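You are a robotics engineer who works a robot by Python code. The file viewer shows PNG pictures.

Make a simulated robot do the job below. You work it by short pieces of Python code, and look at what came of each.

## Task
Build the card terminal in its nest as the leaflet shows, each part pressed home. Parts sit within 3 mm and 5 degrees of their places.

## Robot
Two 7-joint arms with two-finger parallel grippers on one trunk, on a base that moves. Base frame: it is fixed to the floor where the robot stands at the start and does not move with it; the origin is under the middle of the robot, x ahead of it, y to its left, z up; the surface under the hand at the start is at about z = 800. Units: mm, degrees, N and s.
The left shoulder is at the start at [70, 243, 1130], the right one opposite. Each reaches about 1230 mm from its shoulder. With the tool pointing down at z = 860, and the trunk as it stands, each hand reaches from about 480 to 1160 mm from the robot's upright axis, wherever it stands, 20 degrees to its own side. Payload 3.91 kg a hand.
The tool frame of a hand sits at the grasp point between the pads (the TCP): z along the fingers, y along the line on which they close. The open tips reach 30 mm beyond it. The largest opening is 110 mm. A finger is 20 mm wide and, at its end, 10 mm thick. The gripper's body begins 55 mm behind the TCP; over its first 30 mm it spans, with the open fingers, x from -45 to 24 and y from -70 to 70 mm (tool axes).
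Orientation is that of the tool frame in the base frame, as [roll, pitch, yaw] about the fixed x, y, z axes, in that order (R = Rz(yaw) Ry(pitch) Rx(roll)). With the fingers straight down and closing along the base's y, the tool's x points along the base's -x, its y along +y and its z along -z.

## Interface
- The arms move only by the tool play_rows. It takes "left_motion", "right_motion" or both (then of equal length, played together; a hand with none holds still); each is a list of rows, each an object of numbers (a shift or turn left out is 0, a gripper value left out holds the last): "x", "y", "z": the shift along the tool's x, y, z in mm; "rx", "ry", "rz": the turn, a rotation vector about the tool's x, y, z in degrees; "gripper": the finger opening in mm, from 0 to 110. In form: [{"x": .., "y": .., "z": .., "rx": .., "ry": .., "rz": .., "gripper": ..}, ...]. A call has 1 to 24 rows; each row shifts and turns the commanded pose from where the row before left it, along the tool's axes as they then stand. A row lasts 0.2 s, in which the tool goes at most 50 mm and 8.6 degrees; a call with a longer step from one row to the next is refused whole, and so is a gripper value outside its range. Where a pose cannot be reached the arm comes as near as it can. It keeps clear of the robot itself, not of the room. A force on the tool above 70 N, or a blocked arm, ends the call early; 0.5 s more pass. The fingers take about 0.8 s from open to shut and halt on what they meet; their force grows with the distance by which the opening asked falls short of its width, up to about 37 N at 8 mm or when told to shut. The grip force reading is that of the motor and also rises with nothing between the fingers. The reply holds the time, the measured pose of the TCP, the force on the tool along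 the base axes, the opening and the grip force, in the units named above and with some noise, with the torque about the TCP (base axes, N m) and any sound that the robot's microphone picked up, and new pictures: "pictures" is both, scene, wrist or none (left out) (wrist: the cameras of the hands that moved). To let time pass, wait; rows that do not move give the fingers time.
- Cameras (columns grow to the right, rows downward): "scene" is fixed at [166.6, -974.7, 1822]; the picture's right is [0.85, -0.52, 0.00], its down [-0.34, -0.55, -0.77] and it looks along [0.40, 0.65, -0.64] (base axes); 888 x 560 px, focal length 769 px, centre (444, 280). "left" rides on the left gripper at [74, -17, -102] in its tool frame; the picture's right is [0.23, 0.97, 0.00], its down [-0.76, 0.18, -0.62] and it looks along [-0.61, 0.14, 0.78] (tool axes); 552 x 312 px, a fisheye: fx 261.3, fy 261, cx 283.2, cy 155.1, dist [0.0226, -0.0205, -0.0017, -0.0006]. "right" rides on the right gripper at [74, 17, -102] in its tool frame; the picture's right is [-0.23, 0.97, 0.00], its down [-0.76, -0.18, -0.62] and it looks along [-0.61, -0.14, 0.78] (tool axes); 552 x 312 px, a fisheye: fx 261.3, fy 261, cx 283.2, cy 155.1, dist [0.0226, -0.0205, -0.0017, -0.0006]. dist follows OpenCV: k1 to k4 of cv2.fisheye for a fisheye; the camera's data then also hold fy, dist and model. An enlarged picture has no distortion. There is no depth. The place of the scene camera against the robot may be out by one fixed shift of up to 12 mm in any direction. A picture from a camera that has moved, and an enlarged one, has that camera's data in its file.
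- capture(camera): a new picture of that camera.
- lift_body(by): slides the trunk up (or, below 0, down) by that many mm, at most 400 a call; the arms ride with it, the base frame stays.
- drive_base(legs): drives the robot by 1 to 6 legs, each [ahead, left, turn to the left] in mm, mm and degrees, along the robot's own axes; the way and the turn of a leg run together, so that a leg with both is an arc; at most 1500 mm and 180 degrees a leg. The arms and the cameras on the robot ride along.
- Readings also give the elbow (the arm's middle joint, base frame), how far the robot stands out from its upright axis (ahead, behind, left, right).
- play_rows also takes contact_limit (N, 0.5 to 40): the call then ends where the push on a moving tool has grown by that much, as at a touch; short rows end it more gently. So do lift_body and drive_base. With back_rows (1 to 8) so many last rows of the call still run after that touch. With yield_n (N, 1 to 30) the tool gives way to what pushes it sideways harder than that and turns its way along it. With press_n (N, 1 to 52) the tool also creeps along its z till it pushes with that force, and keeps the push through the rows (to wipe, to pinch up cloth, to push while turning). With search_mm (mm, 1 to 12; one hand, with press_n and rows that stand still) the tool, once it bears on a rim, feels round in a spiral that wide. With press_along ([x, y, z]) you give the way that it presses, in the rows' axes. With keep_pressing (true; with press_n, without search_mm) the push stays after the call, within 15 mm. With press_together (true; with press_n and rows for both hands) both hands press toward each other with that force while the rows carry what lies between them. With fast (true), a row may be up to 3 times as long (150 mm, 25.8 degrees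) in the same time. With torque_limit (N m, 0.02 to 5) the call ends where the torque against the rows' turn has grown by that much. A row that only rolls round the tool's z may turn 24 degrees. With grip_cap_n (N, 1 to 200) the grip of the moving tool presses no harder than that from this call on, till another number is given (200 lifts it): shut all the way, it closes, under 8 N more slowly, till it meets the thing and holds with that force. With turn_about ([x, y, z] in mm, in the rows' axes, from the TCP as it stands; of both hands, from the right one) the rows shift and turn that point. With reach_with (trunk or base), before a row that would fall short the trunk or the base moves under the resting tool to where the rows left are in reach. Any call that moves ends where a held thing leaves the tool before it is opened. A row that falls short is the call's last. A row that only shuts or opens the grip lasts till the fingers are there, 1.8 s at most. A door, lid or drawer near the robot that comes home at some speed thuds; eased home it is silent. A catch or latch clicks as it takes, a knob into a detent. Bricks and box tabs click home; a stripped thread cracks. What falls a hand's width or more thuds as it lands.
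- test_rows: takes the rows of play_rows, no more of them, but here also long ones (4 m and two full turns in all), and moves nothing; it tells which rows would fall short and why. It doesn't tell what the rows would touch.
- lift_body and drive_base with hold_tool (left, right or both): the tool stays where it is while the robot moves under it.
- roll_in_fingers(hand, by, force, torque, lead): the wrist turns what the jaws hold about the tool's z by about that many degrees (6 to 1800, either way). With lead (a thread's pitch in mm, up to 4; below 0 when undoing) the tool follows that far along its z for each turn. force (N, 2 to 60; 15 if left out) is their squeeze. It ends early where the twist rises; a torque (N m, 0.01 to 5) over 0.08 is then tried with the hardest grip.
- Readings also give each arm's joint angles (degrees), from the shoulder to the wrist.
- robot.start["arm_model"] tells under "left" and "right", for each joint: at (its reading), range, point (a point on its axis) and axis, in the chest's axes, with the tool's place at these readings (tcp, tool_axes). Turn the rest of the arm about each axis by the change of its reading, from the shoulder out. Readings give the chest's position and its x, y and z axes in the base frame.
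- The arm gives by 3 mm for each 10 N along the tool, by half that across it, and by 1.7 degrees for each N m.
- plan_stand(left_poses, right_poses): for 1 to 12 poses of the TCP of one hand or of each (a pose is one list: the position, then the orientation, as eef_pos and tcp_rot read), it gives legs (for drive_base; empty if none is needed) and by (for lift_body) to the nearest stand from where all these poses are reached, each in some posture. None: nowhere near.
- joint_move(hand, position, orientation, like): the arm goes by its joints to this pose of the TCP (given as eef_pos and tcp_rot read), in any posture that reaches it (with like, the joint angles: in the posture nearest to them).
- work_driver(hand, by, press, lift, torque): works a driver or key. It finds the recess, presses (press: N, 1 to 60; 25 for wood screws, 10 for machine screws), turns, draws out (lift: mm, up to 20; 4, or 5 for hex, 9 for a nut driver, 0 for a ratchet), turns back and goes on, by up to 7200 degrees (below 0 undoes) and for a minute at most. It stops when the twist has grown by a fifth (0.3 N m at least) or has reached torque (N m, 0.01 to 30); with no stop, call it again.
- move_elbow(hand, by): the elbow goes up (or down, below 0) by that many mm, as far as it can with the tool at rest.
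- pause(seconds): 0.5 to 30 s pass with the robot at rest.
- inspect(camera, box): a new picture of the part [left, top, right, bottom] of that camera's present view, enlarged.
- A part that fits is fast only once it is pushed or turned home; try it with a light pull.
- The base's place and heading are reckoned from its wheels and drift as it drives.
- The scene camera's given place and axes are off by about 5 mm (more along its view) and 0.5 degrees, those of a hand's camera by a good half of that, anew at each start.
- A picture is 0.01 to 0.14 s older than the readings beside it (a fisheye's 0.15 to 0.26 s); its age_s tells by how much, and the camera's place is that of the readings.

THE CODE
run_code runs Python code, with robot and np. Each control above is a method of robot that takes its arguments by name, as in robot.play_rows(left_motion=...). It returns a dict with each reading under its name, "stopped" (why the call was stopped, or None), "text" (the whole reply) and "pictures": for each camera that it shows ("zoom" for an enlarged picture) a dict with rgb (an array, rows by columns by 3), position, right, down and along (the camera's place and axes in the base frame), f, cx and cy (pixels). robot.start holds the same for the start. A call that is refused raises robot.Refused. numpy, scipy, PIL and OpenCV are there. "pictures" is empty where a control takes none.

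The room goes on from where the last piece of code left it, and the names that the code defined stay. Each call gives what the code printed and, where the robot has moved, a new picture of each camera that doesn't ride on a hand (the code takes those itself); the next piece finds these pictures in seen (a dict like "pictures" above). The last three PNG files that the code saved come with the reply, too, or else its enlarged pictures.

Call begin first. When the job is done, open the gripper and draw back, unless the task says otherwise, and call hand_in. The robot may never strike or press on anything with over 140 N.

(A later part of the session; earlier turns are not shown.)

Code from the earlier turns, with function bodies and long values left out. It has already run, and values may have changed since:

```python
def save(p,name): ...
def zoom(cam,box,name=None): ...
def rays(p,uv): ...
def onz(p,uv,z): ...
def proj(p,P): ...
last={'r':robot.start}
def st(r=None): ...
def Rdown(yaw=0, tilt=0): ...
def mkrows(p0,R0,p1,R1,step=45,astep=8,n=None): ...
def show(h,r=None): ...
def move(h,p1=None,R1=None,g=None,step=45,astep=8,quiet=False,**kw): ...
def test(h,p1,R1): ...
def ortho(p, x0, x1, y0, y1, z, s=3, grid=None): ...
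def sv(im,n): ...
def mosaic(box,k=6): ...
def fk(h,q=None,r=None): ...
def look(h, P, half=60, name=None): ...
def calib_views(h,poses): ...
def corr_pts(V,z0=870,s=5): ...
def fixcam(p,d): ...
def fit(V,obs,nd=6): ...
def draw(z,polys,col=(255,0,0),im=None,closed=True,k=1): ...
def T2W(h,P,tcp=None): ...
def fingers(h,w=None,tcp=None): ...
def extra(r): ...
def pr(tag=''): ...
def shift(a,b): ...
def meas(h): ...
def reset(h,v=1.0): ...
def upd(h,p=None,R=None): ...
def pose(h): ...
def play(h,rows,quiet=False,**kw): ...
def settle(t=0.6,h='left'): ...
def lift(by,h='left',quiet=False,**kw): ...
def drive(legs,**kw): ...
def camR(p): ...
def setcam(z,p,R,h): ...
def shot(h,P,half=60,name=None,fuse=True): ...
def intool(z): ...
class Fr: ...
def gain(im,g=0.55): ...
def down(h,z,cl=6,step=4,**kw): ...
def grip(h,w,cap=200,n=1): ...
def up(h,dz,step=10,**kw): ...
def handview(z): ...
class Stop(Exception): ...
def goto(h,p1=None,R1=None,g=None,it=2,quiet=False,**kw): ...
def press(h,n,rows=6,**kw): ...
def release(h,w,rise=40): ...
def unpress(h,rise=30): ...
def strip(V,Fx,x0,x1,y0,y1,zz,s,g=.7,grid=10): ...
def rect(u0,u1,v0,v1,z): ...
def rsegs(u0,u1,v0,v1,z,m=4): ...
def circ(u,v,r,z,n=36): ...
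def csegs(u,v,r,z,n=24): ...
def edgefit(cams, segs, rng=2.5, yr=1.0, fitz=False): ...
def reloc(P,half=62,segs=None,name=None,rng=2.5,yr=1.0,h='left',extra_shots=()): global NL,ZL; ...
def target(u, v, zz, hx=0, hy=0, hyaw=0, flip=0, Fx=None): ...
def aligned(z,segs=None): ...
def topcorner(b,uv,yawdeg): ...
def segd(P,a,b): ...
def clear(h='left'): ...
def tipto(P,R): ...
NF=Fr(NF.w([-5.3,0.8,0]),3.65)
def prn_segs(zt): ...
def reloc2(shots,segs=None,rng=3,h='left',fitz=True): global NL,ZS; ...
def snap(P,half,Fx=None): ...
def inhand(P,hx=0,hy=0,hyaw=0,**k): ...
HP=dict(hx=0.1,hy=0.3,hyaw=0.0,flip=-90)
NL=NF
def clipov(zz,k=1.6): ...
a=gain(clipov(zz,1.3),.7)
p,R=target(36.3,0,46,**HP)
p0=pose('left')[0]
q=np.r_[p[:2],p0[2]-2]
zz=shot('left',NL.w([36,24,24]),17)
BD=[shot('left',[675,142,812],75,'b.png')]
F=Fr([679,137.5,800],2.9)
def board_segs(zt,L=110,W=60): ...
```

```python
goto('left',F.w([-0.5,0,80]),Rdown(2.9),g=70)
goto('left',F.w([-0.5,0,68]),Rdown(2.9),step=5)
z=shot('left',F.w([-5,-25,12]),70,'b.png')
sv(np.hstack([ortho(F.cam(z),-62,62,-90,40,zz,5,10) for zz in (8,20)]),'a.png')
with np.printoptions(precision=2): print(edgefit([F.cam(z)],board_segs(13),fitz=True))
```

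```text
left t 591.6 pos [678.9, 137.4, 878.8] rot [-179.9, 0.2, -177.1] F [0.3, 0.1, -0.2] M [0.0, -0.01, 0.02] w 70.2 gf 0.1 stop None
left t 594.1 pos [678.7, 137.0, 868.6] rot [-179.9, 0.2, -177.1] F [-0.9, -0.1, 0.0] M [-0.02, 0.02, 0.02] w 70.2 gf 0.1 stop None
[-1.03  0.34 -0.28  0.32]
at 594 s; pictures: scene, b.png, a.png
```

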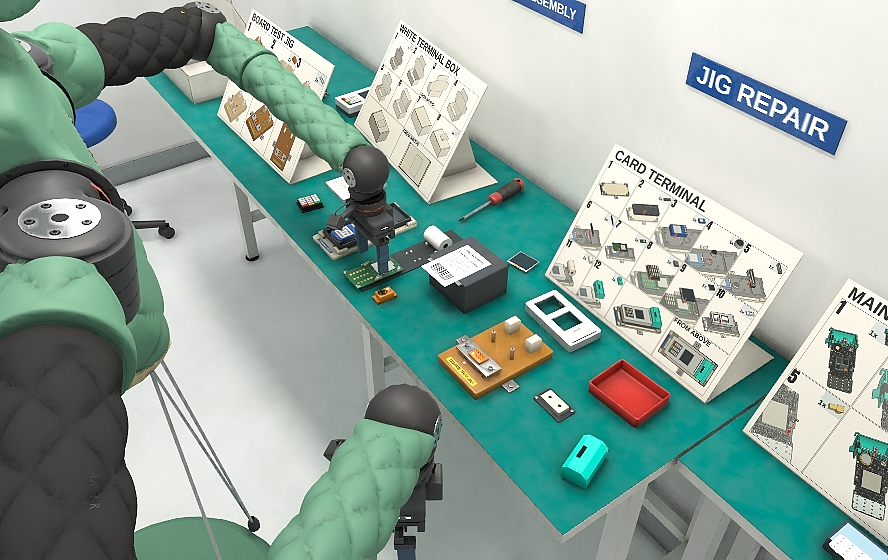

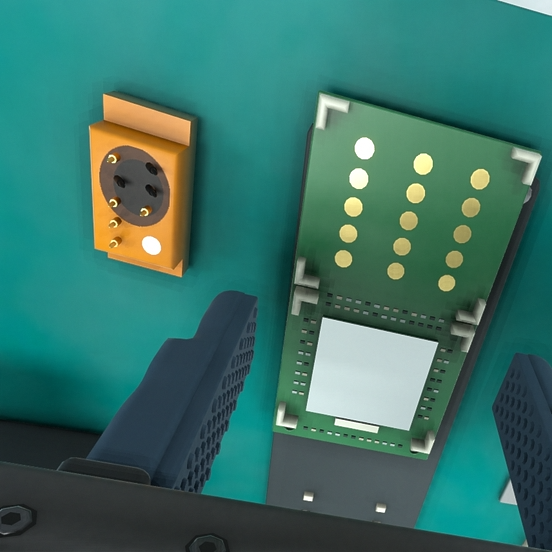

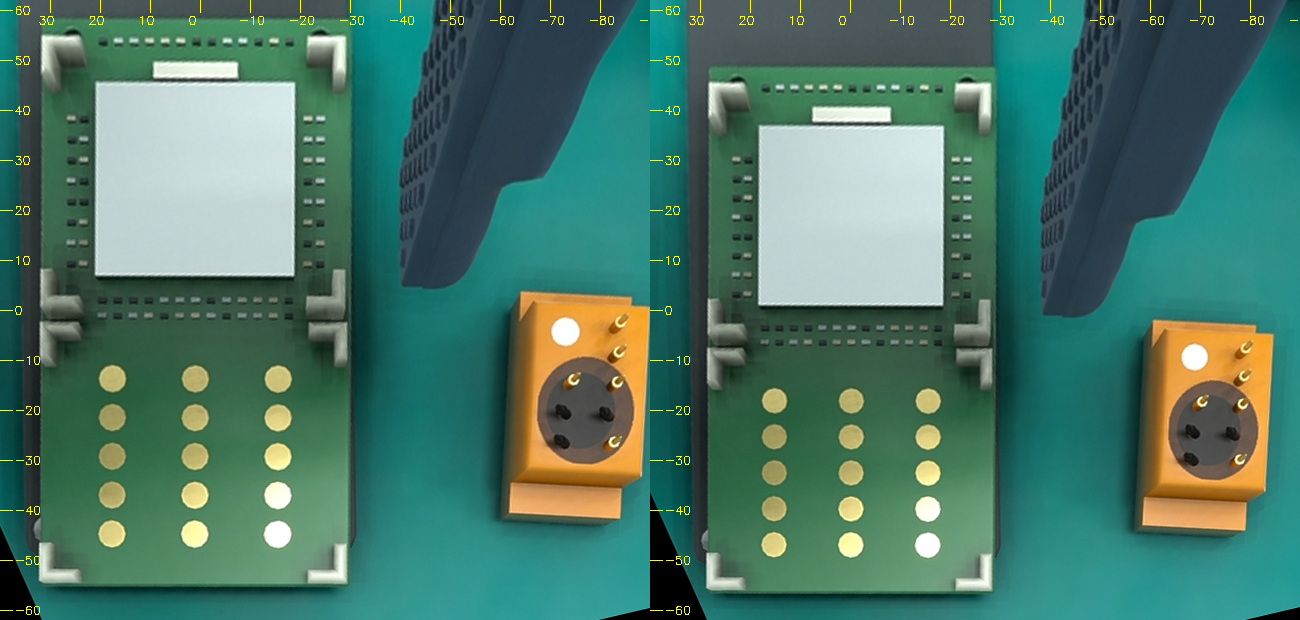

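```python
F=Fr(F.w([-0.8,0.3,0]),2.8)
goto('left',F.w([0,0,52]),Rdown(F.yaw),step=5,it=1)
goto('left',F.w([0,0,38.8]),Rdown(F.yaw),step=2,contact_limit=4,it=1)
grip('left',0)
up('left',15,step=3)
z=shot('left',T2W('left',[5,0,26]),68,'b.png')
HV=handview(z)
DOTS=sum([csegs(-15.0-7.5*i,v,2.6,0,8) for i in range(5) for v in (-16,0,16)],[])
def lifted(segs,dz,du=0): return [(np.array(a)+[du,0,dz],np.array(b)+[du,0,dz]) for a,b in segs]
with np.printoptions(precision=2): print(edgefit([HV],board_segs(4)+lifted(DOTS,4),fitz=True))
sv(ortho(HV,-62,62,-40,40,4,8,10),'a.png')
look('scene',T2W('left',[0,0,26]),45,'c.png');
```

```text
left t 595.7 pos [679.8, 136.9, 852.8] rot [-179.9, 0.2, -177.1] F [-0.5, -0.1, -0.4] M [0.01, 0.03, -0.02] w 70.2 gf 0.0 stop None
left t 598.0 pos [677.4, 138.0, 839.4] rot [-179.9, 0.2, -177.1] F [0.7, -0.8, 0.3] M [0.03, -0.02, 0.02] w 70.2 gf 0.1 stop None
left t 599.5 pos [679.1, 138.2, 838.5] rot [179.8, -0.1, -177.1] F [-0.3, 0.6, 0.8] M [0.01, -0.02, -0.02] w 58.7 gf 36.8 stop None
left t 601.3 pos [678.6, 136.7, 853.4] rot [179.8, -0.1, -177.1] F [-1.1, 0.0, -0.6] M [0.02, 0.02, -0.02] w 58.7 gf 36.9 stop None
[-0.42  0.24 -0.08  0.57]
at 601 s; pictures: scene, b.png, a.png, c.png
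```

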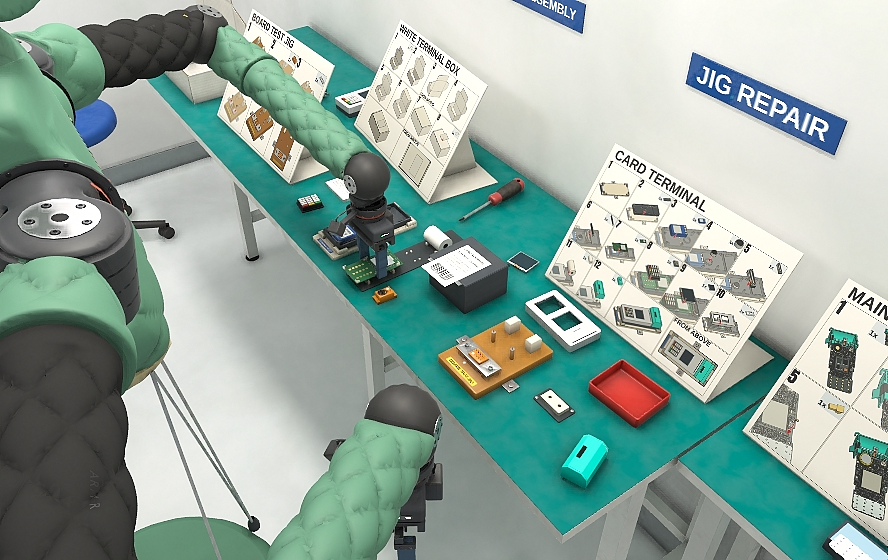

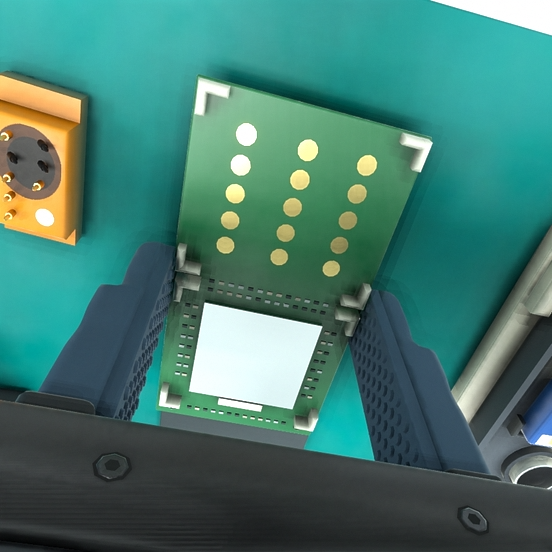

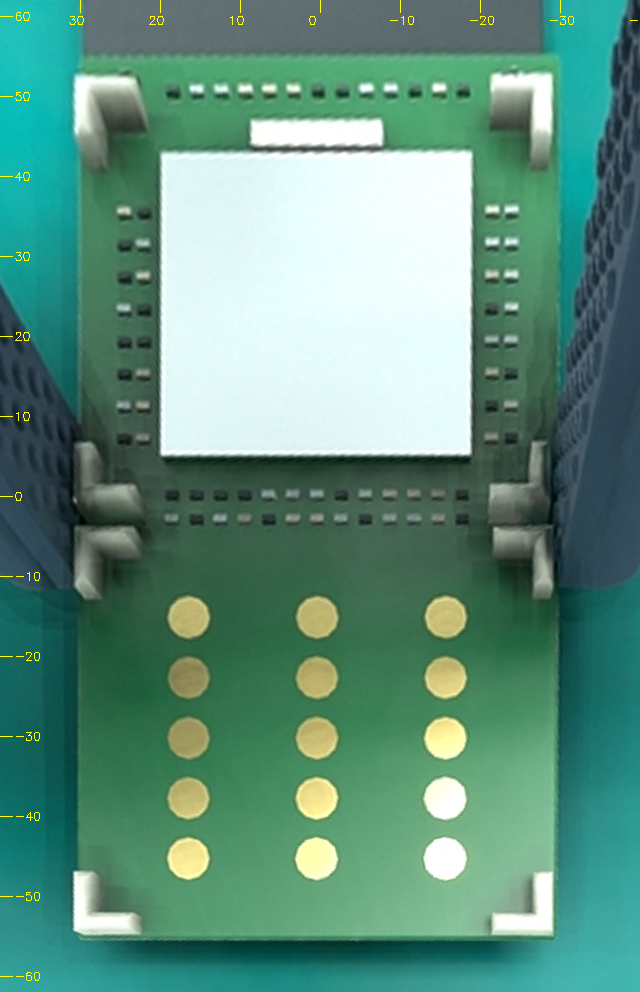

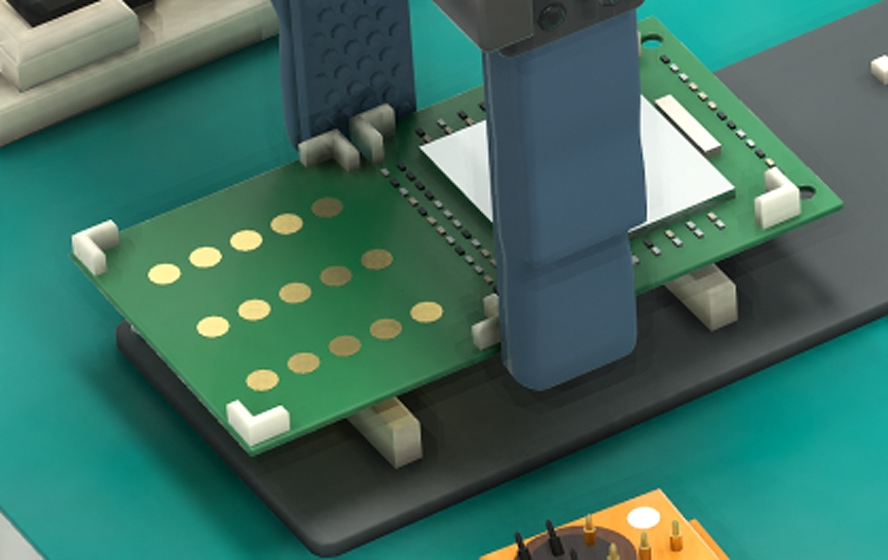

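```python
HP=dict(hx=-0.4,hy=0.24,hyaw=-0.08,flip=0)
goto('left',[679,138,882],step=8,it=1)
NL=Fr(NF.w([0.3,0.5,0.8]),NF.yaw)
goto('left',*target(-31.3,0,74,**HP),step=10,it=1)
goto('left',*target(-31.3,0,58,**HP),step=4)
NESTL=[]
reloc2([([-70,0,14],50),([10,0,14],55)])
zz=snap([-80,0,18],42)
sv(gain(ortho(zz,-105,-60,-45,45,19,12,5),.7),'a.png')
im=draw(NL.cam(ZS[1]),[rect(-92.2,92.2,-38,38,14),circ(20.2,24,3.3,17),circ(20.2,-24,3.3,17),rect(27.7,44.7,-32,32,17.3)],k=1.5)
sv(gain(im,.7),'c.png')
look('scene',NF.w([-30,0,20]),45,'b.png');
```

```text
left t 603.0 pos [679.0, 137.1, 881.4] rot [179.8, -0.1, -177.1] F [0.8, 0.0, 0.3] M [0.03, 0.01, 0.03] w 58.7 gf 36.6 stop None
left t 606.9 pos [706.8, 277.7, 883.2] rot [179.9, -0.2, -176.2] F [0.0, 0.0, -1.3] M [-0.01, 0.03, 0.0] w 58.7 gf 37.0 stop None
left t 609.6 pos [706.8, 275.4, 868.1] rot [179.9, -0.2, -176.2] F [0.4, -0.8, 0.0] M [0.03, -0.02, 0.0] w 58.7 gf 37.1 stop None
reloc [ 1.29  0.64  0.   -0.53] hand in nest [-31.9   -0.39  59.4 ] yaw [0.02 0.03 0.1 ]
at 610 s; pictures: scene, a.png, c.png, b.png
```

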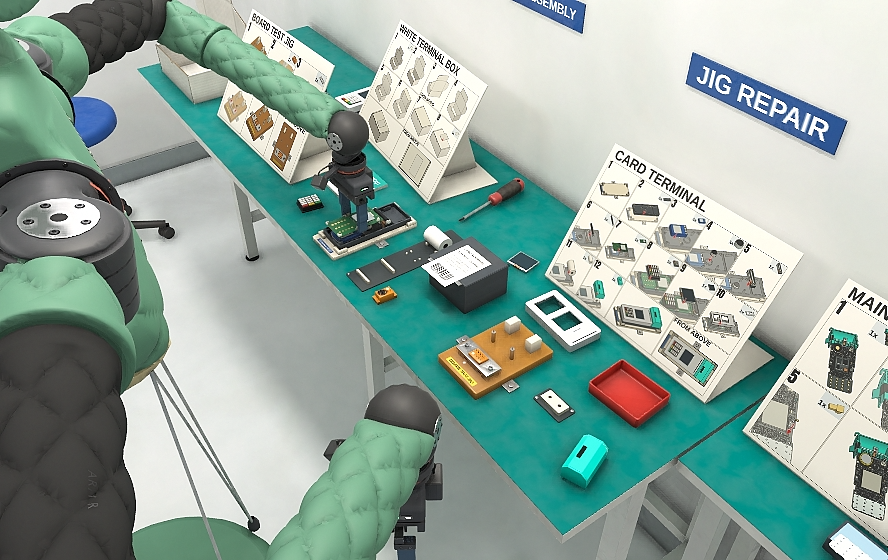

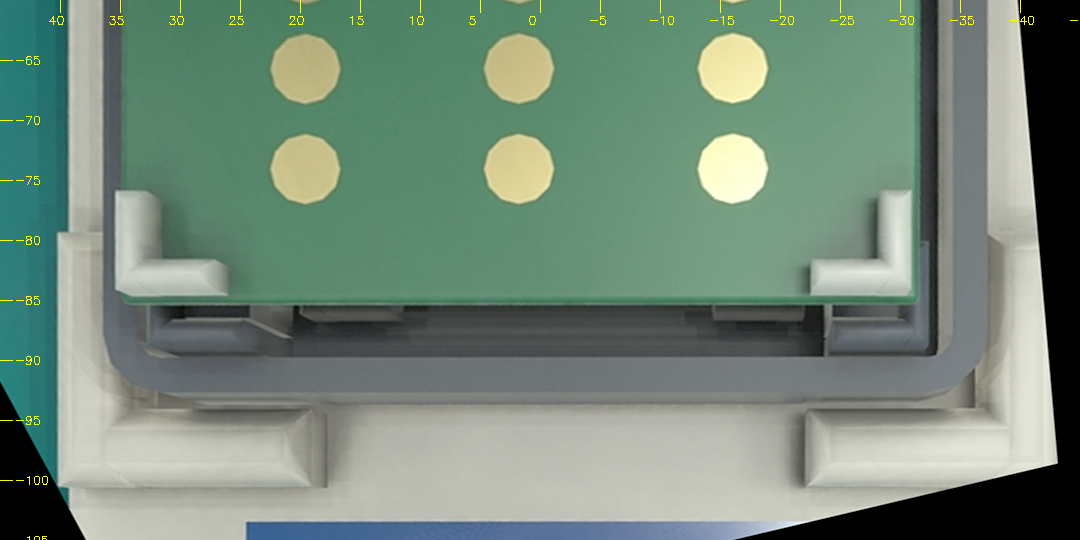

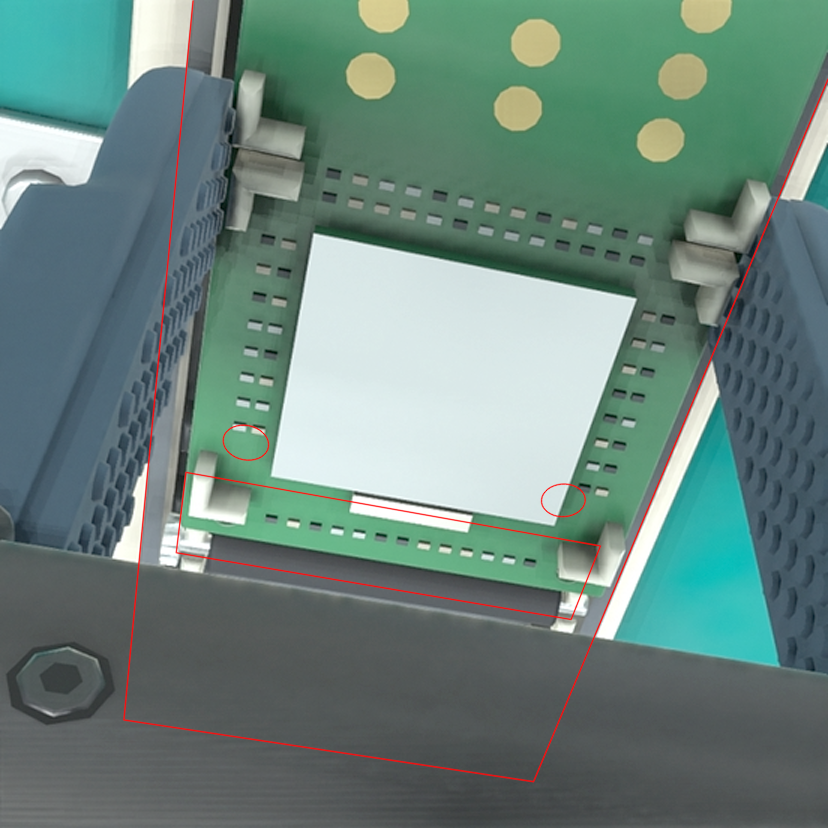

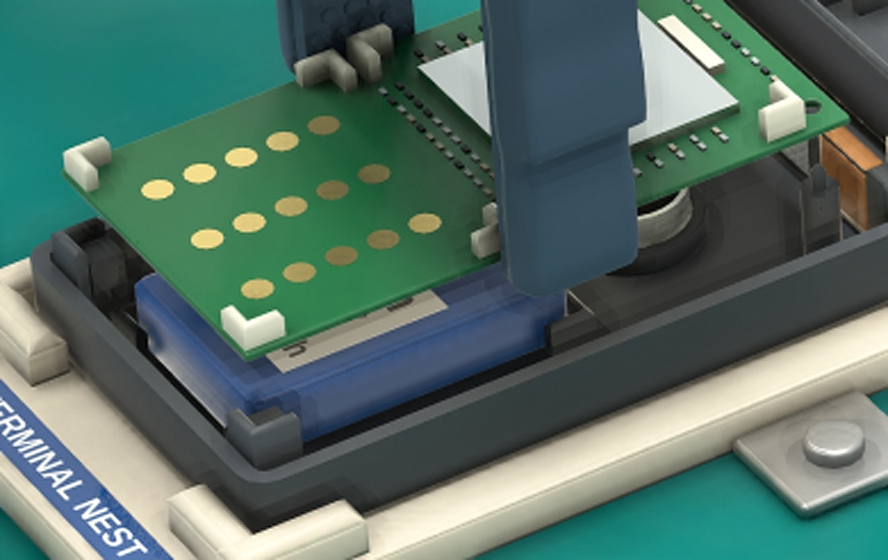

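```python
goto('left',*target(-31.2,0,50.5,**HP),step=2,it=1)
reloc2([([-70,0,14],50),([10,0,14],55)])
p,R=target(-31.2,0,41,**HP); p0=pose('left')[0]
move('left',np.r_[p[:2],p0[2]-1.5],R,step=2,contact_limit=4,quiet=True)
if not last['r']['stopped']: r=move('left',p,R,step=1.2,contact_limit=4,quiet=True)
show('left'); print(NL.l(meas('left')[0]))
zz=shot('left',NL.w([-78,0,18]),42,'a.png')
look('scene',NF.w([-30,0,20]),45,'b.png');
```

```text
left t 611.4 pos [707.7, 277.2, 856.6] rot [179.9, -0.2, -176.2] F [0.1, 0.0, 0.2] M [-0.02, 0.0, -0.02] w 58.7 gf 37.0 stop None
reloc [ 1.31  0.24 -0.08  0.85] hand in nest [-30.82   0.13  49.09] yaw [0.01 0.02 0.17]
   > stopped in row 6 (left hand): the force on the tool changed by as much as was asked; the commanded pose now lies on the row's line, as far along as the tool got
left t 613.7 pos [708.5, 276.9, 852.7] rot [179.9, -0.2, -176.2] F [-0.6, 0.2, 0.7] M [0.02, 0.06, 0.0] w 58.7 gf 36.5 stop stopped in row 6 (left hand): the force on the tool changed by as much as was asked; the commanded pose now lies on the row's line, as far along as the tool got
left t 613.7 pos [708.5, 276.9, 852.7] rot [179.9, -0.2, -176.2] F [-0.6, 0.2, 0.7] M [0.02, 0.06, 0.0] w 58.7 gf 36.5 stop stopped in row 6 (left hand): the force on the tool changed by as much as was asked; the commanded pose now lies on the row's line, as far along as the tool got
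[-29.9  -0.5  43.8]
at 614 s; pictures: scene, a.png, b.png
```

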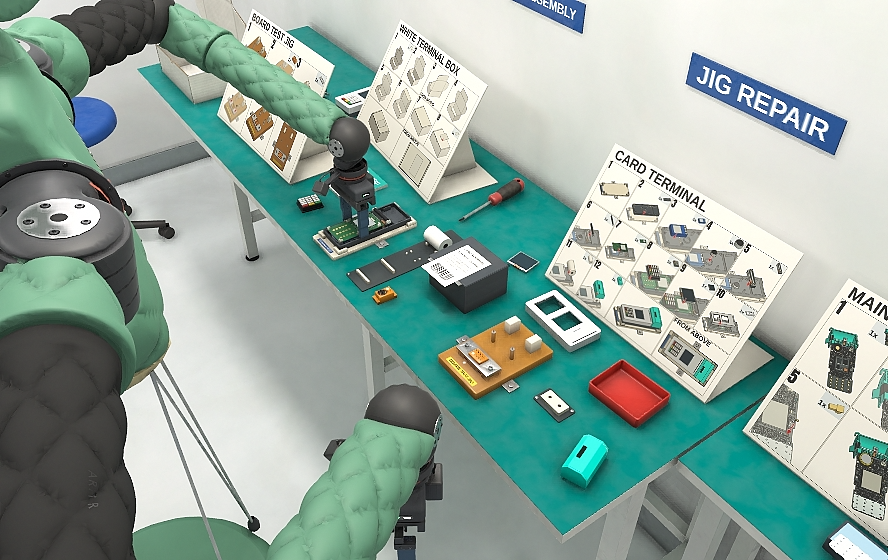

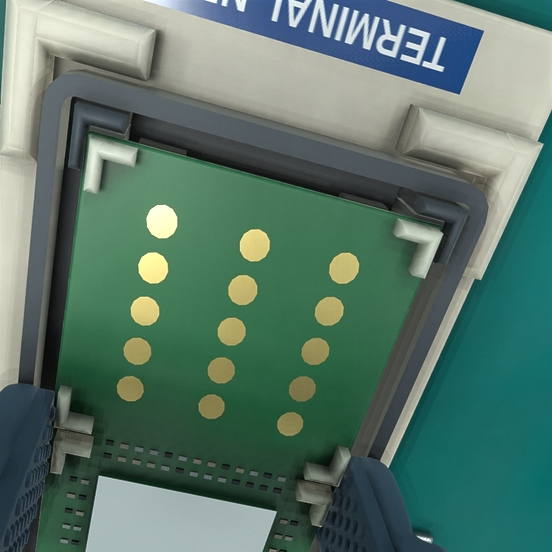

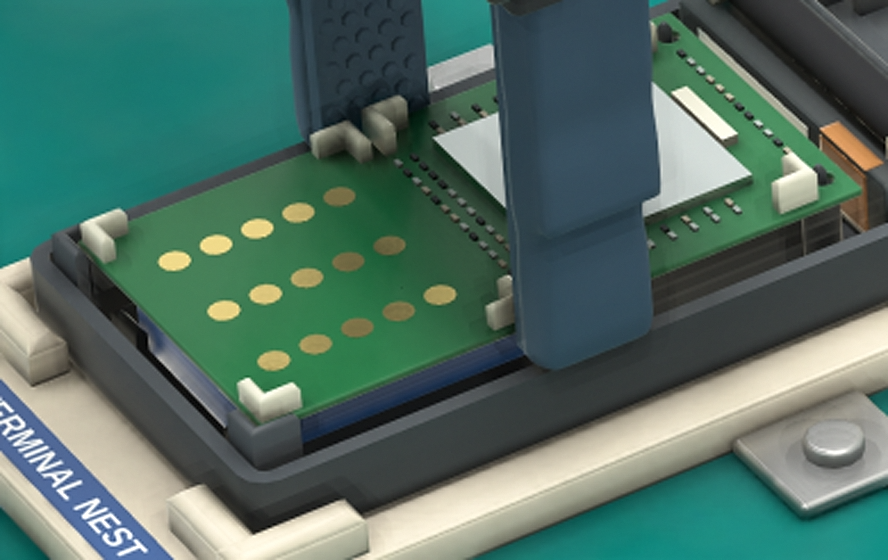

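```python
release('left',68,20)
def presson(u,v,ztop,n=18,flip=0,g=0,rise=12):
    goto('left',*target(u,v,ztop+30+9,flip=flip),g=g,step=8,it=1,quiet=True)
    r=move('left',*target(u,v,ztop+30-5,flip=flip),step=1.5,contact_limit=4,quiet=True); print('touch',NL.l(meas('left')[0]))
    if not r['stopped']: raise Stop('no touch')
    press('left',n,rows=8)
    unpress('left',rise)
goto('left',g=0,it=1,quiet=True)
presson(-16,0,21)
presson(-55,0,18.6,rise=30)
look('scene',NF.w([-30,0,20]),45,'b.png');
```

```text
left t 614.6 pos [707.5, 277.1, 851.4] rot [-179.8, 0.0, -176.2] F [0.0, 0.3, 1.2] M [0.0, 0.01, 0.0] w 67.8 gf 0.1 stop None
left t 616.3 pos [706.9, 278.0, 871.2] rot [-179.8, 0.0, -176.2] F [0.4, 0.5, 0.3] M [-0.04, 0.02, 0.02] w 67.8 gf 0.0 stop None
   > stopped in row 10 (left hand): the force on the tool changed by as much as was asked; the commanded pose now lies on the row's line, as far along as the tool got
left t 621.5 pos [722.3, 279.3, 857.8] rot [179.9, 0.0, -176.6] F [-0.1, -0.5, 0.2] M [0.0, 0.01, -0.01] w 0.0 gf 29.1 stop stopped in row 10 (left hand): the force on the tool changed by as much as was asked; the commanded pose now lies on the row's line, as far along as the tool got
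touch [-15.9   1.1  48.9]
left t 623.4 pos [722.5, 279.0, 857.5] rot [179.8, 0.0, -176.6] F [-4.0, 2.4, 17.7] M [0.1, 0.09, -0.03] w 0.0 gf 29.0 stop None
   nest [-14.5   1.   49.5]
left t 625.5 pos [722.8, 279.4, 874.8] rot [179.9, 0.0, -176.6] F [-0.6, -0.3, 0.6] M [0.01, 0.02, 0.01] w 0.0 gf 28.8 stop None
   > stopped in row 10 (left hand): the force on the tool changed by as much as was asked; the commanded pose now lies on the row's line, as far along as the tool got
left t 630.2 pos [683.2, 274.1, 858.1] rot [179.9, -0.1, -176.2] F [0.5, -0.1, 0.4] M [-0.05, 0.0, -0.02] w 0.0 gf 28.8 stop stopped in row 10 (left hand): the force on the tool changed by as much as was asked; the commanded pose now lies on the row's line, as far along as the tool got
touch [-55.3  -1.7  49.2]
left t 632.1 pos [683.1, 274.3, 857.7] rot [179.9, 0.0, -176.2] F [0.3, 1.6, 18.0] M [0.01, -0.02, 0.01] w 0.0 gf 28.7 stop None
   nest [-54.1  -1.1  49.7]
left t 634.6 pos [682.5, 274.3, 892.3] rot [179.9, -0.1, -176.2] F [0.2, -0.1, -0.7] M [-0.01, 0.07, 0.01] w 0.0 gf 28.7 stop None
at 635 s; pictures: scene, b.png
```

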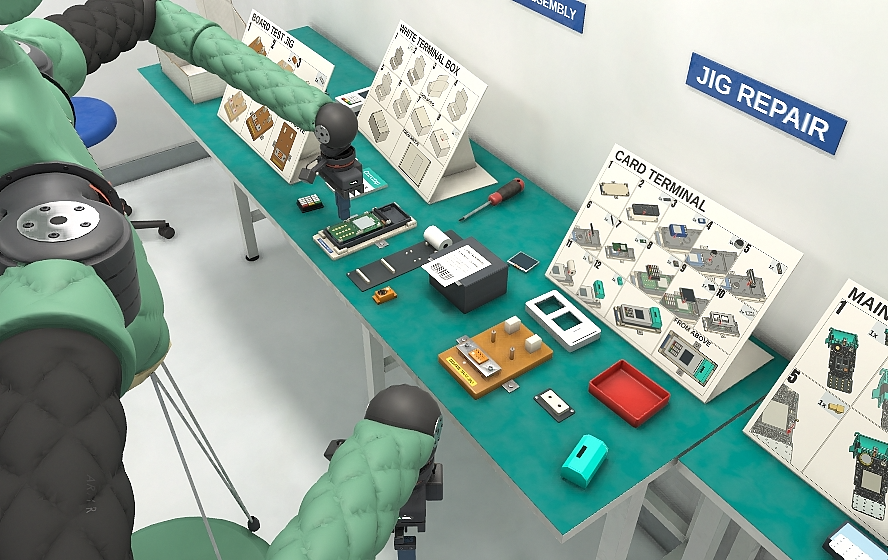

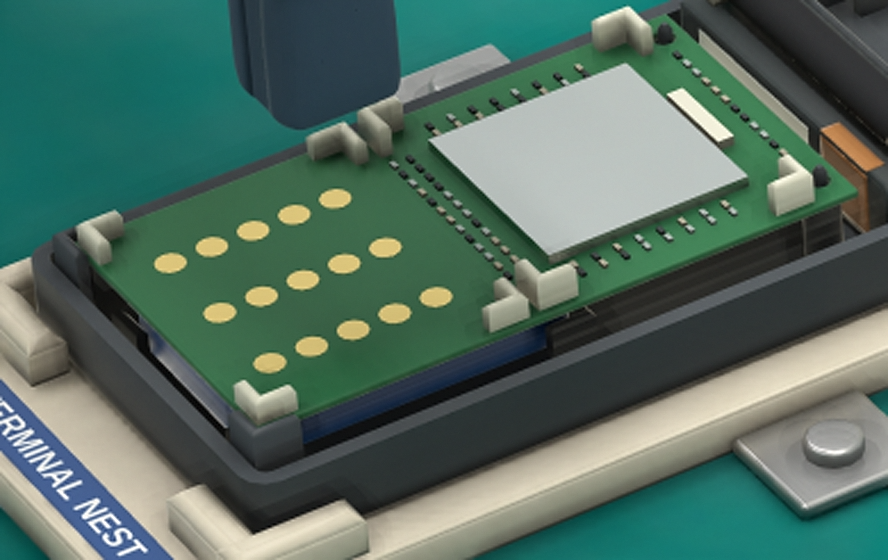

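```python
goto('left',NF.w([-35,0,72]),Rdown(3.7),g=110)
reloc2([([-60,0,14],52),([10,0,14],55)]); A1=[NL.cam(q) for q in ZS]
goto('left',NF.w([-25,20,72]),Rdown(-86.3))
reloc2([([-50,0,14],52),([30,0,14],55)]); A2=[NL.cam(q) for q in ZS]
near=lifted(DOTS,18.6,-31.3); can=rsegs(-31.3+4.6,-31.3+42.2,-19.3,19.3,20.3,1)
with np.printoptions(precision=2):
    print('dots',edgefit(A1+A2,near,fitz=True)); print('can',edgefit(A1+A2,can,fitz=True))
    Fb=Fr([679,137.5,800],2.9); BB=[Fb.cam(b) for b in BD]
    print('on tray dots',edgefit(BB,lifted(DOTS,13,-0.5),fitz=True)); print('can',edgefit(BB,rsegs(4.1,41.7,-19.3,19.3,14.7,1),fitz=True))
q=snap([-80,28,16],16); a=gain(draw(q,[],k=1.3),.6)
q=snap([18,28,16],16); b=gain(draw(q,[],k=1.3),.6)
sv(np.hstack([a,b]),'a.png')
```

```text
left t 637.2 pos [701.6, 277.5, 880.9] rot [-179.9, 0.1, -176.5] F [0.9, 0.5, 0.3] M [-0.04, 0.0, -0.01] w 109.5 gf 0.2 stop None
reloc [1.05 0.18 0.15 1.13] hand in nest [-36.04   0.09  71.14] yaw [-0.04 -0.01 -0.16]
left t 641.3 pos [711.4, 297.6, 878.1] rot [180.0, 0.0, 93.6] F [-0.3, -0.2, -0.3] M [-0.01, 0.0, 0.01] w 109.5 gf 0.1 stop None
reloc [1.08 0.53 0.25 0.8 ] hand in nest [-25.54  19.66  71.07] yaw [ -0.03  -0.02 -90.21]
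dots [-0.14 -0.04  0.06  0.12]
can [-0.71 -0.11  0.08 -0.05]
on tray dots [-0.19  0.07 -0.01 -0.5 ]
can [-0.58  0.09 -0.06 -0.74]
at 641 s; pictures: scene, a.png
```

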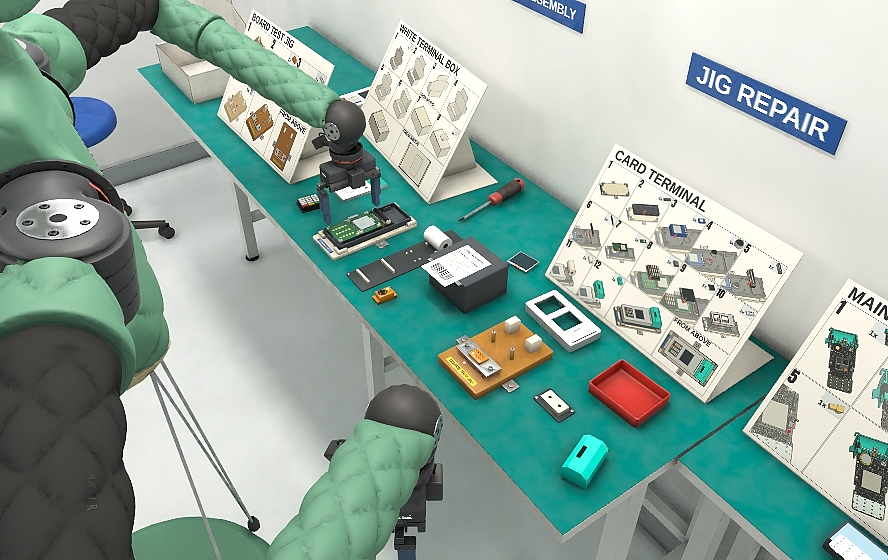

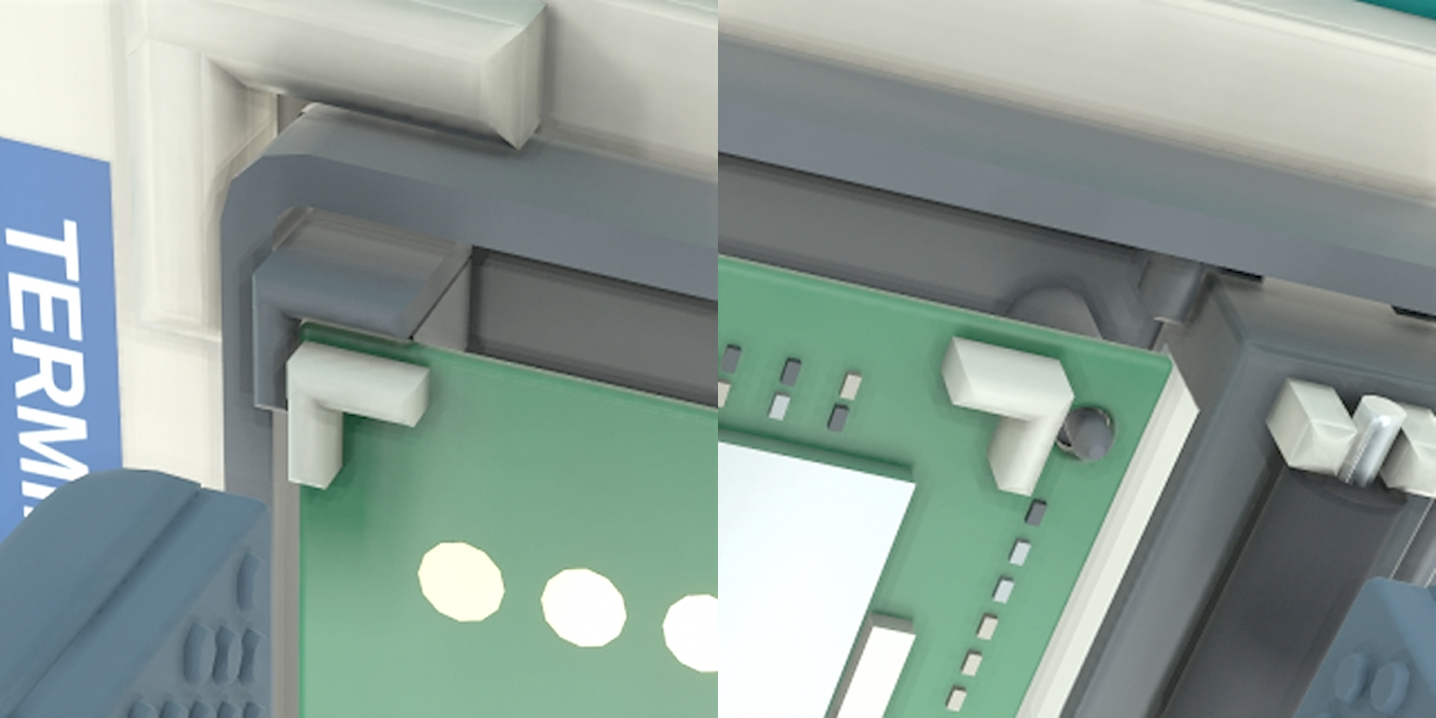

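```python
goto('left',NF.w([-25,0,75]),Rdown(3.7),g=0,it=1)
presson(-30,0,20.2,n=32,rise=35)
goto('left',[660,400,910],Rdown(-20),g=80,it=1)
goto('left',[680,445,890],Rdown(0)); clear()
KP=[shot('left',[672,445,812],55,'b.png')]
sv(ortho(KP[0],620,725,395,500,815,7,10),'a.png')
look('scene',[672,445,810],30,'c.png');
```

```text
left t 644.7 pos [711.9, 276.0, 884.1] rot [-179.9, -0.1, -176.3] F [-0.2, -0.7, -0.7] M [0.02, -0.02, 0.02] w 0.0 gf 28.2 stop None
   > stopped in row 10 (left hand): the force on the tool changed by as much as was asked; the commanded pose now lies on the row's line, as far along as the tool got
left t 648.4 pos [707.3, 277.3, 859.1] rot [-179.9, -0.1, -176.3] F [-0.1, 0.6, 0.3] M [-0.02, -0.02, 0.03] w 0.0 gf 28.4 stop stopped in row 10 (left hand): the force on the tool changed by as much as was asked; the commanded pose now lies on the row's line, as far along as the tool got
touch [-30.8  -0.1  50.3]
left t 650.1 pos [708.6, 277.1, 858.4] rot [-179.9, 0.3, -176.2] F [-5.1, 1.6, 31.1] M [0.07, -0.03, 0.01] w 0.0 gf 28.5 stop None
   nest [-28.4   0.   50.4]
left t 652.8 pos [707.9, 279.1, 894.2] rot [-179.9, 0.0, -176.2] F [-0.2, 0.0, -0.2] M [0.01, 0.0, 0.03] w 0.0 gf 28.6 stop None
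left t 655.1 pos [660.8, 399.4, 910.4] rot [-179.9, 0.0, 160.2] F [-0.5, 0.0, -0.4] M [0.01, -0.01, -0.01] w 80.3 gf 0.1 stop None
left t 657.6 pos [679.0, 444.5, 889.1] rot [-179.6, 0.1, 179.9] F [0.4, -0.4, 0.4] M [0.0, 0.0, 0.0] w 80.3 gf 0.0 stop None
elbow [ 321.2  757.9 1250.7] q [71.8, 74.6, -96.1, 116.9, 74.4, -70.9, 45.5] axis distances (upper,fore,hand,cam) {'BJ': (510, 172, 110, 194), 'WT': (757, 350, 258, 369), 'CT': (1028, 635, 587, 639)}
at 658 s; pictures: scene, b.png, a.png, c.png
```

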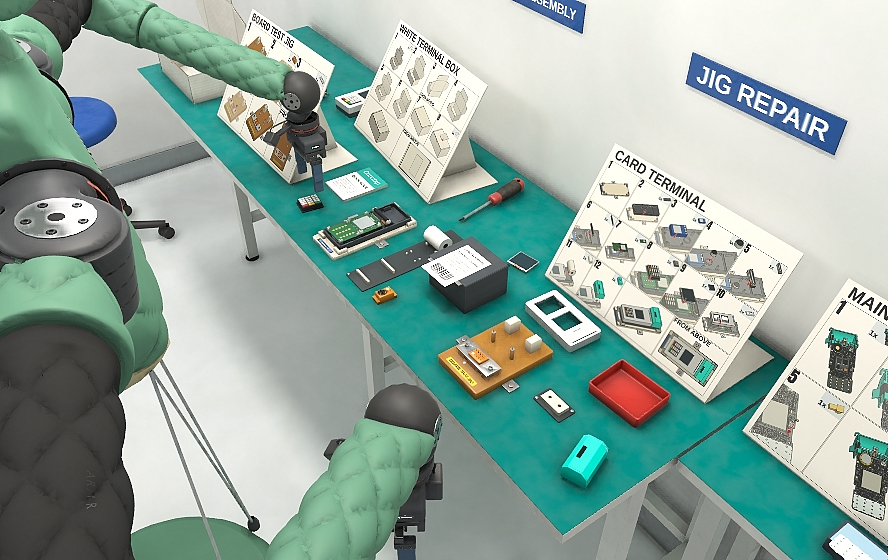

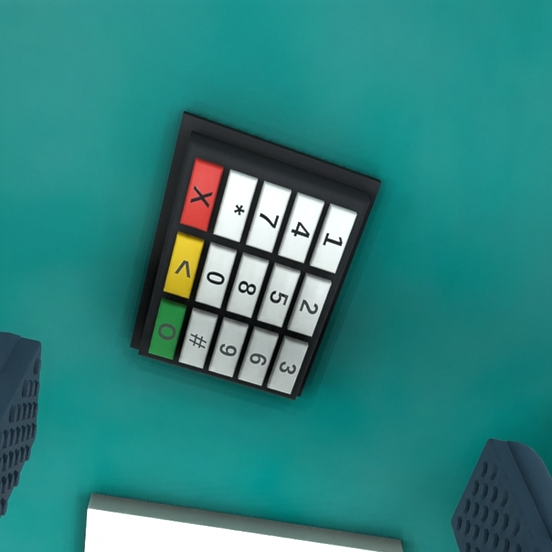

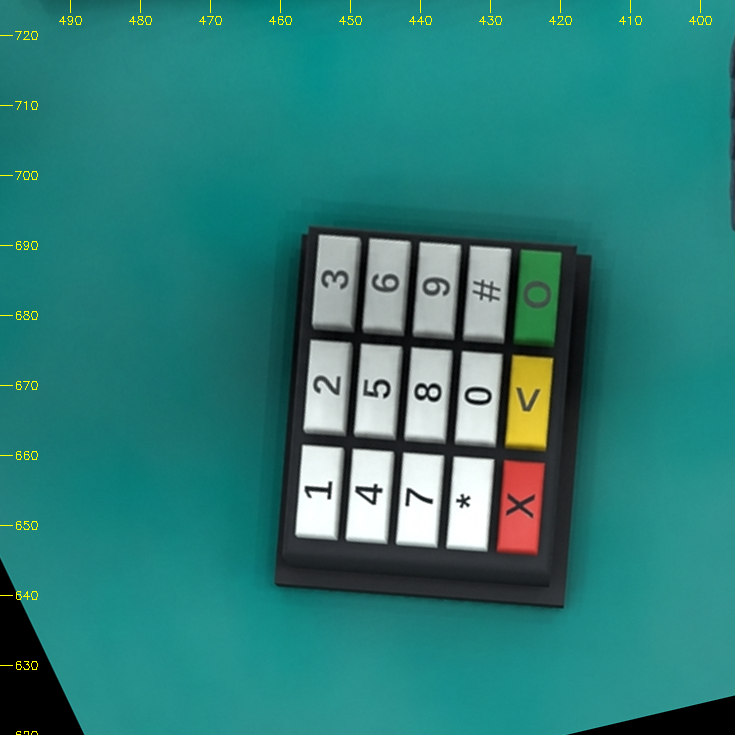

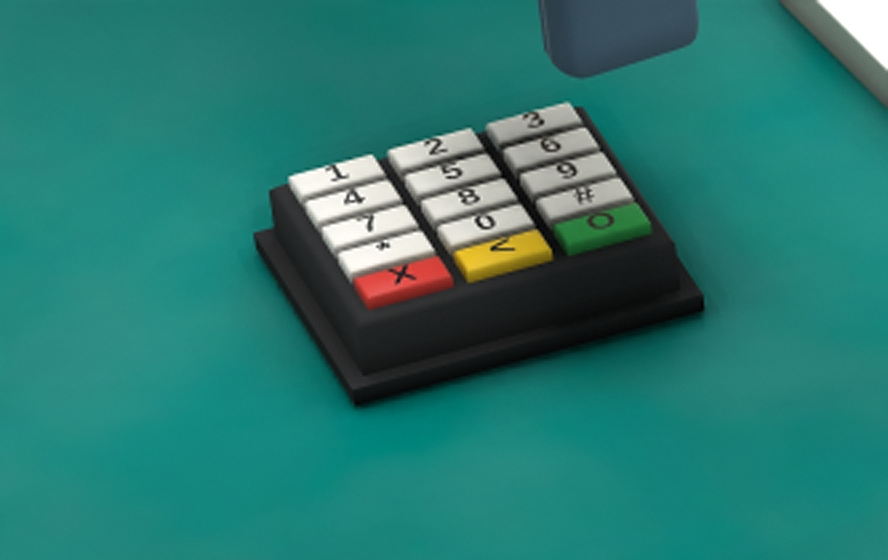

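```python
F=Fr([668,438,800],85.6)
goto('left',F.w([0,0,75]),Rdown(60),g=80,it=1)
goto('left',F.w([0,0,72]),Rdown(85.6)); KP.append(shot('left',F.w([0,0,8]),42))
goto('left',F.w([0,0,72]),Rdown(20),it=1)
goto('left',F.w([0,0,64]),Rdown(-4.4),g=58); KP.append(shot('left',F.w([0,0,8]),42)); clear()
sv(np.vstack([strip(KP,F,-32,32,-36,36,zz,8,.55,5) for zz in (2.5,15)]),'a.png')
```

```text
left t 660.2 pos [668.7, 436.8, 875.7] rot [-180.0, 0.0, -119.8] F [-0.4, 0.5, -0.2] M [0.01, -0.02, 0.0] w 80.3 gf 0.0 stop None
left t 662.0 pos [667.2, 437.6, 872.8] rot [179.8, -0.1, -94.5] F [-0.6, 1.1, 0.3] M [-0.02, -0.01, 0.0] w 80.3 gf 0.1 stop None
left t 664.6 pos [668.2, 437.9, 871.7] rot [-180.0, -0.2, -159.9] F [-0.4, 0.8, -0.1] M [0.01, 0.03, 0.03] w 80.3 gf 0.0 stop None
left t 666.5 pos [667.6, 437.3, 863.2] rot [180.0, 0.3, 175.6] F [0.3, 0.3, -0.4] M [0.03, -0.01, -0.01] w 58.3 gf 0.1 stop None
elbow [ 319.7  755.5 1241.3] q [70.2, 74.2, -97.4, 117.6, 71.6, -69.0, 43.2] axis distances (upper,fore,hand,cam) {'BJ': (507, 174, 115, 193), 'WT': (754, 347, 261, 367), 'CT': (1026, 628, 584, 638)}
at 667 s; pictures: scene, a.png
```

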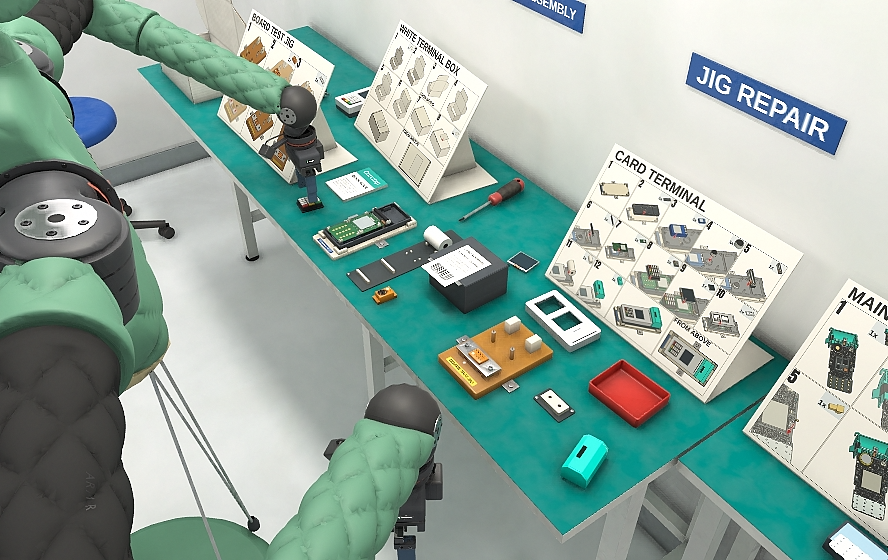

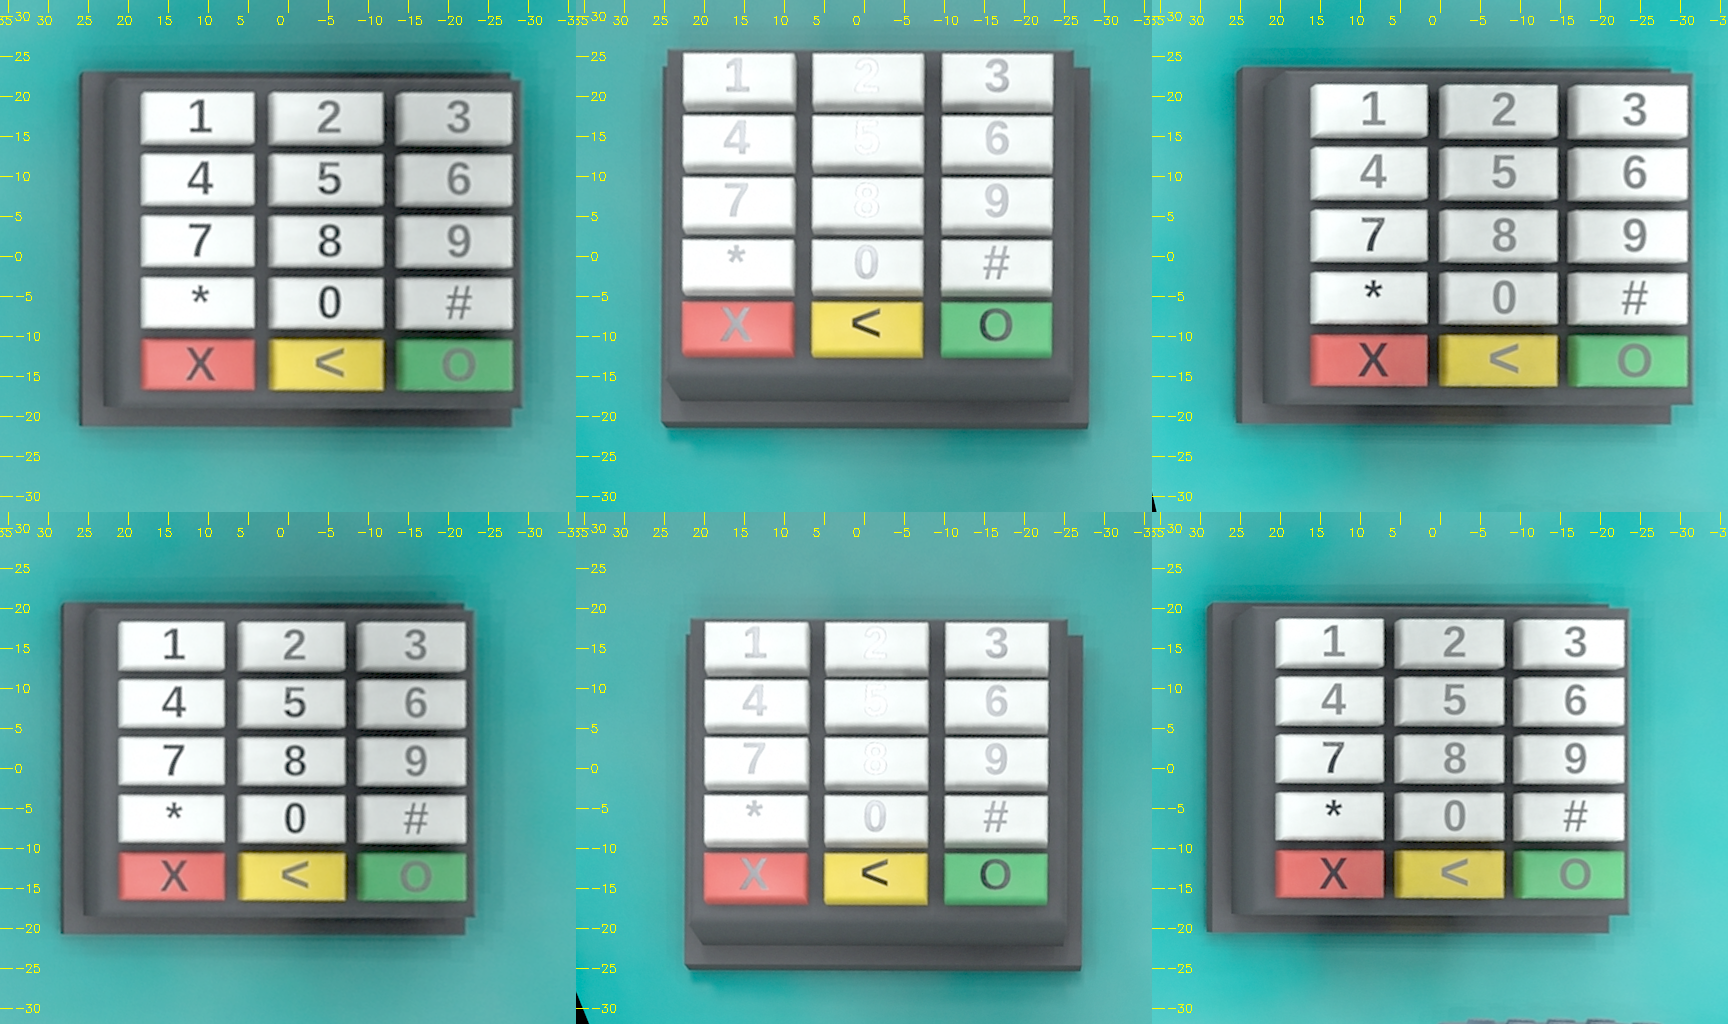

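```python
F=Fr(F.w([1.3,-1.5,0]),85.6)
goto('left',F.w([0,0,52]),Rdown(-4.4),g=54,step=5,it=1)
goto('left',F.w([0,0,34.5]),Rdown(-4.4),step=2.5,contact_limit=4,it=1)
grip('left',0)
up('left',18,step=4)
z=shot('left',T2W('left',[0,0,24]),42,'b.png')
HV=handview(z)
sv(np.hstack([gain(ortho(HV,-36,36,-30,30,zz,10,5),.55) for zz in (-2,10.2)]),'a.png')
```

```text
left t 667.9 pos [669.1, 439.6, 852.4] rot [179.9, 0.3, 175.6] F [1.0, 0.7, 0.4] M [0.03, 0.02, -0.01] w 54.3 gf 0.0 stop None
left t 670.6 pos [669.8, 439.5, 834.1] rot [179.8, -0.2, 175.5] F [0.0, -0.4, -1.0] M [-0.01, -0.01, -0.03] w 54.3 gf 0.1 stop None
left t 672.1 pos [669.7, 439.4, 833.9] rot [179.9, 0.1, 175.6] F [-0.7, -0.1, 0.3] M [0.0, 0.01, 0.04] w 37.9 gf 36.7 stop None
left t 674.1 pos [669.1, 439.6, 852.2] rot [179.9, 0.1, 175.5] F [0.2, -0.4, -0.4] M [0.0, 0.0, 0.04] w 37.9 gf 36.2 stop None
at 674 s; pictures: scene, b.png, a.png
```

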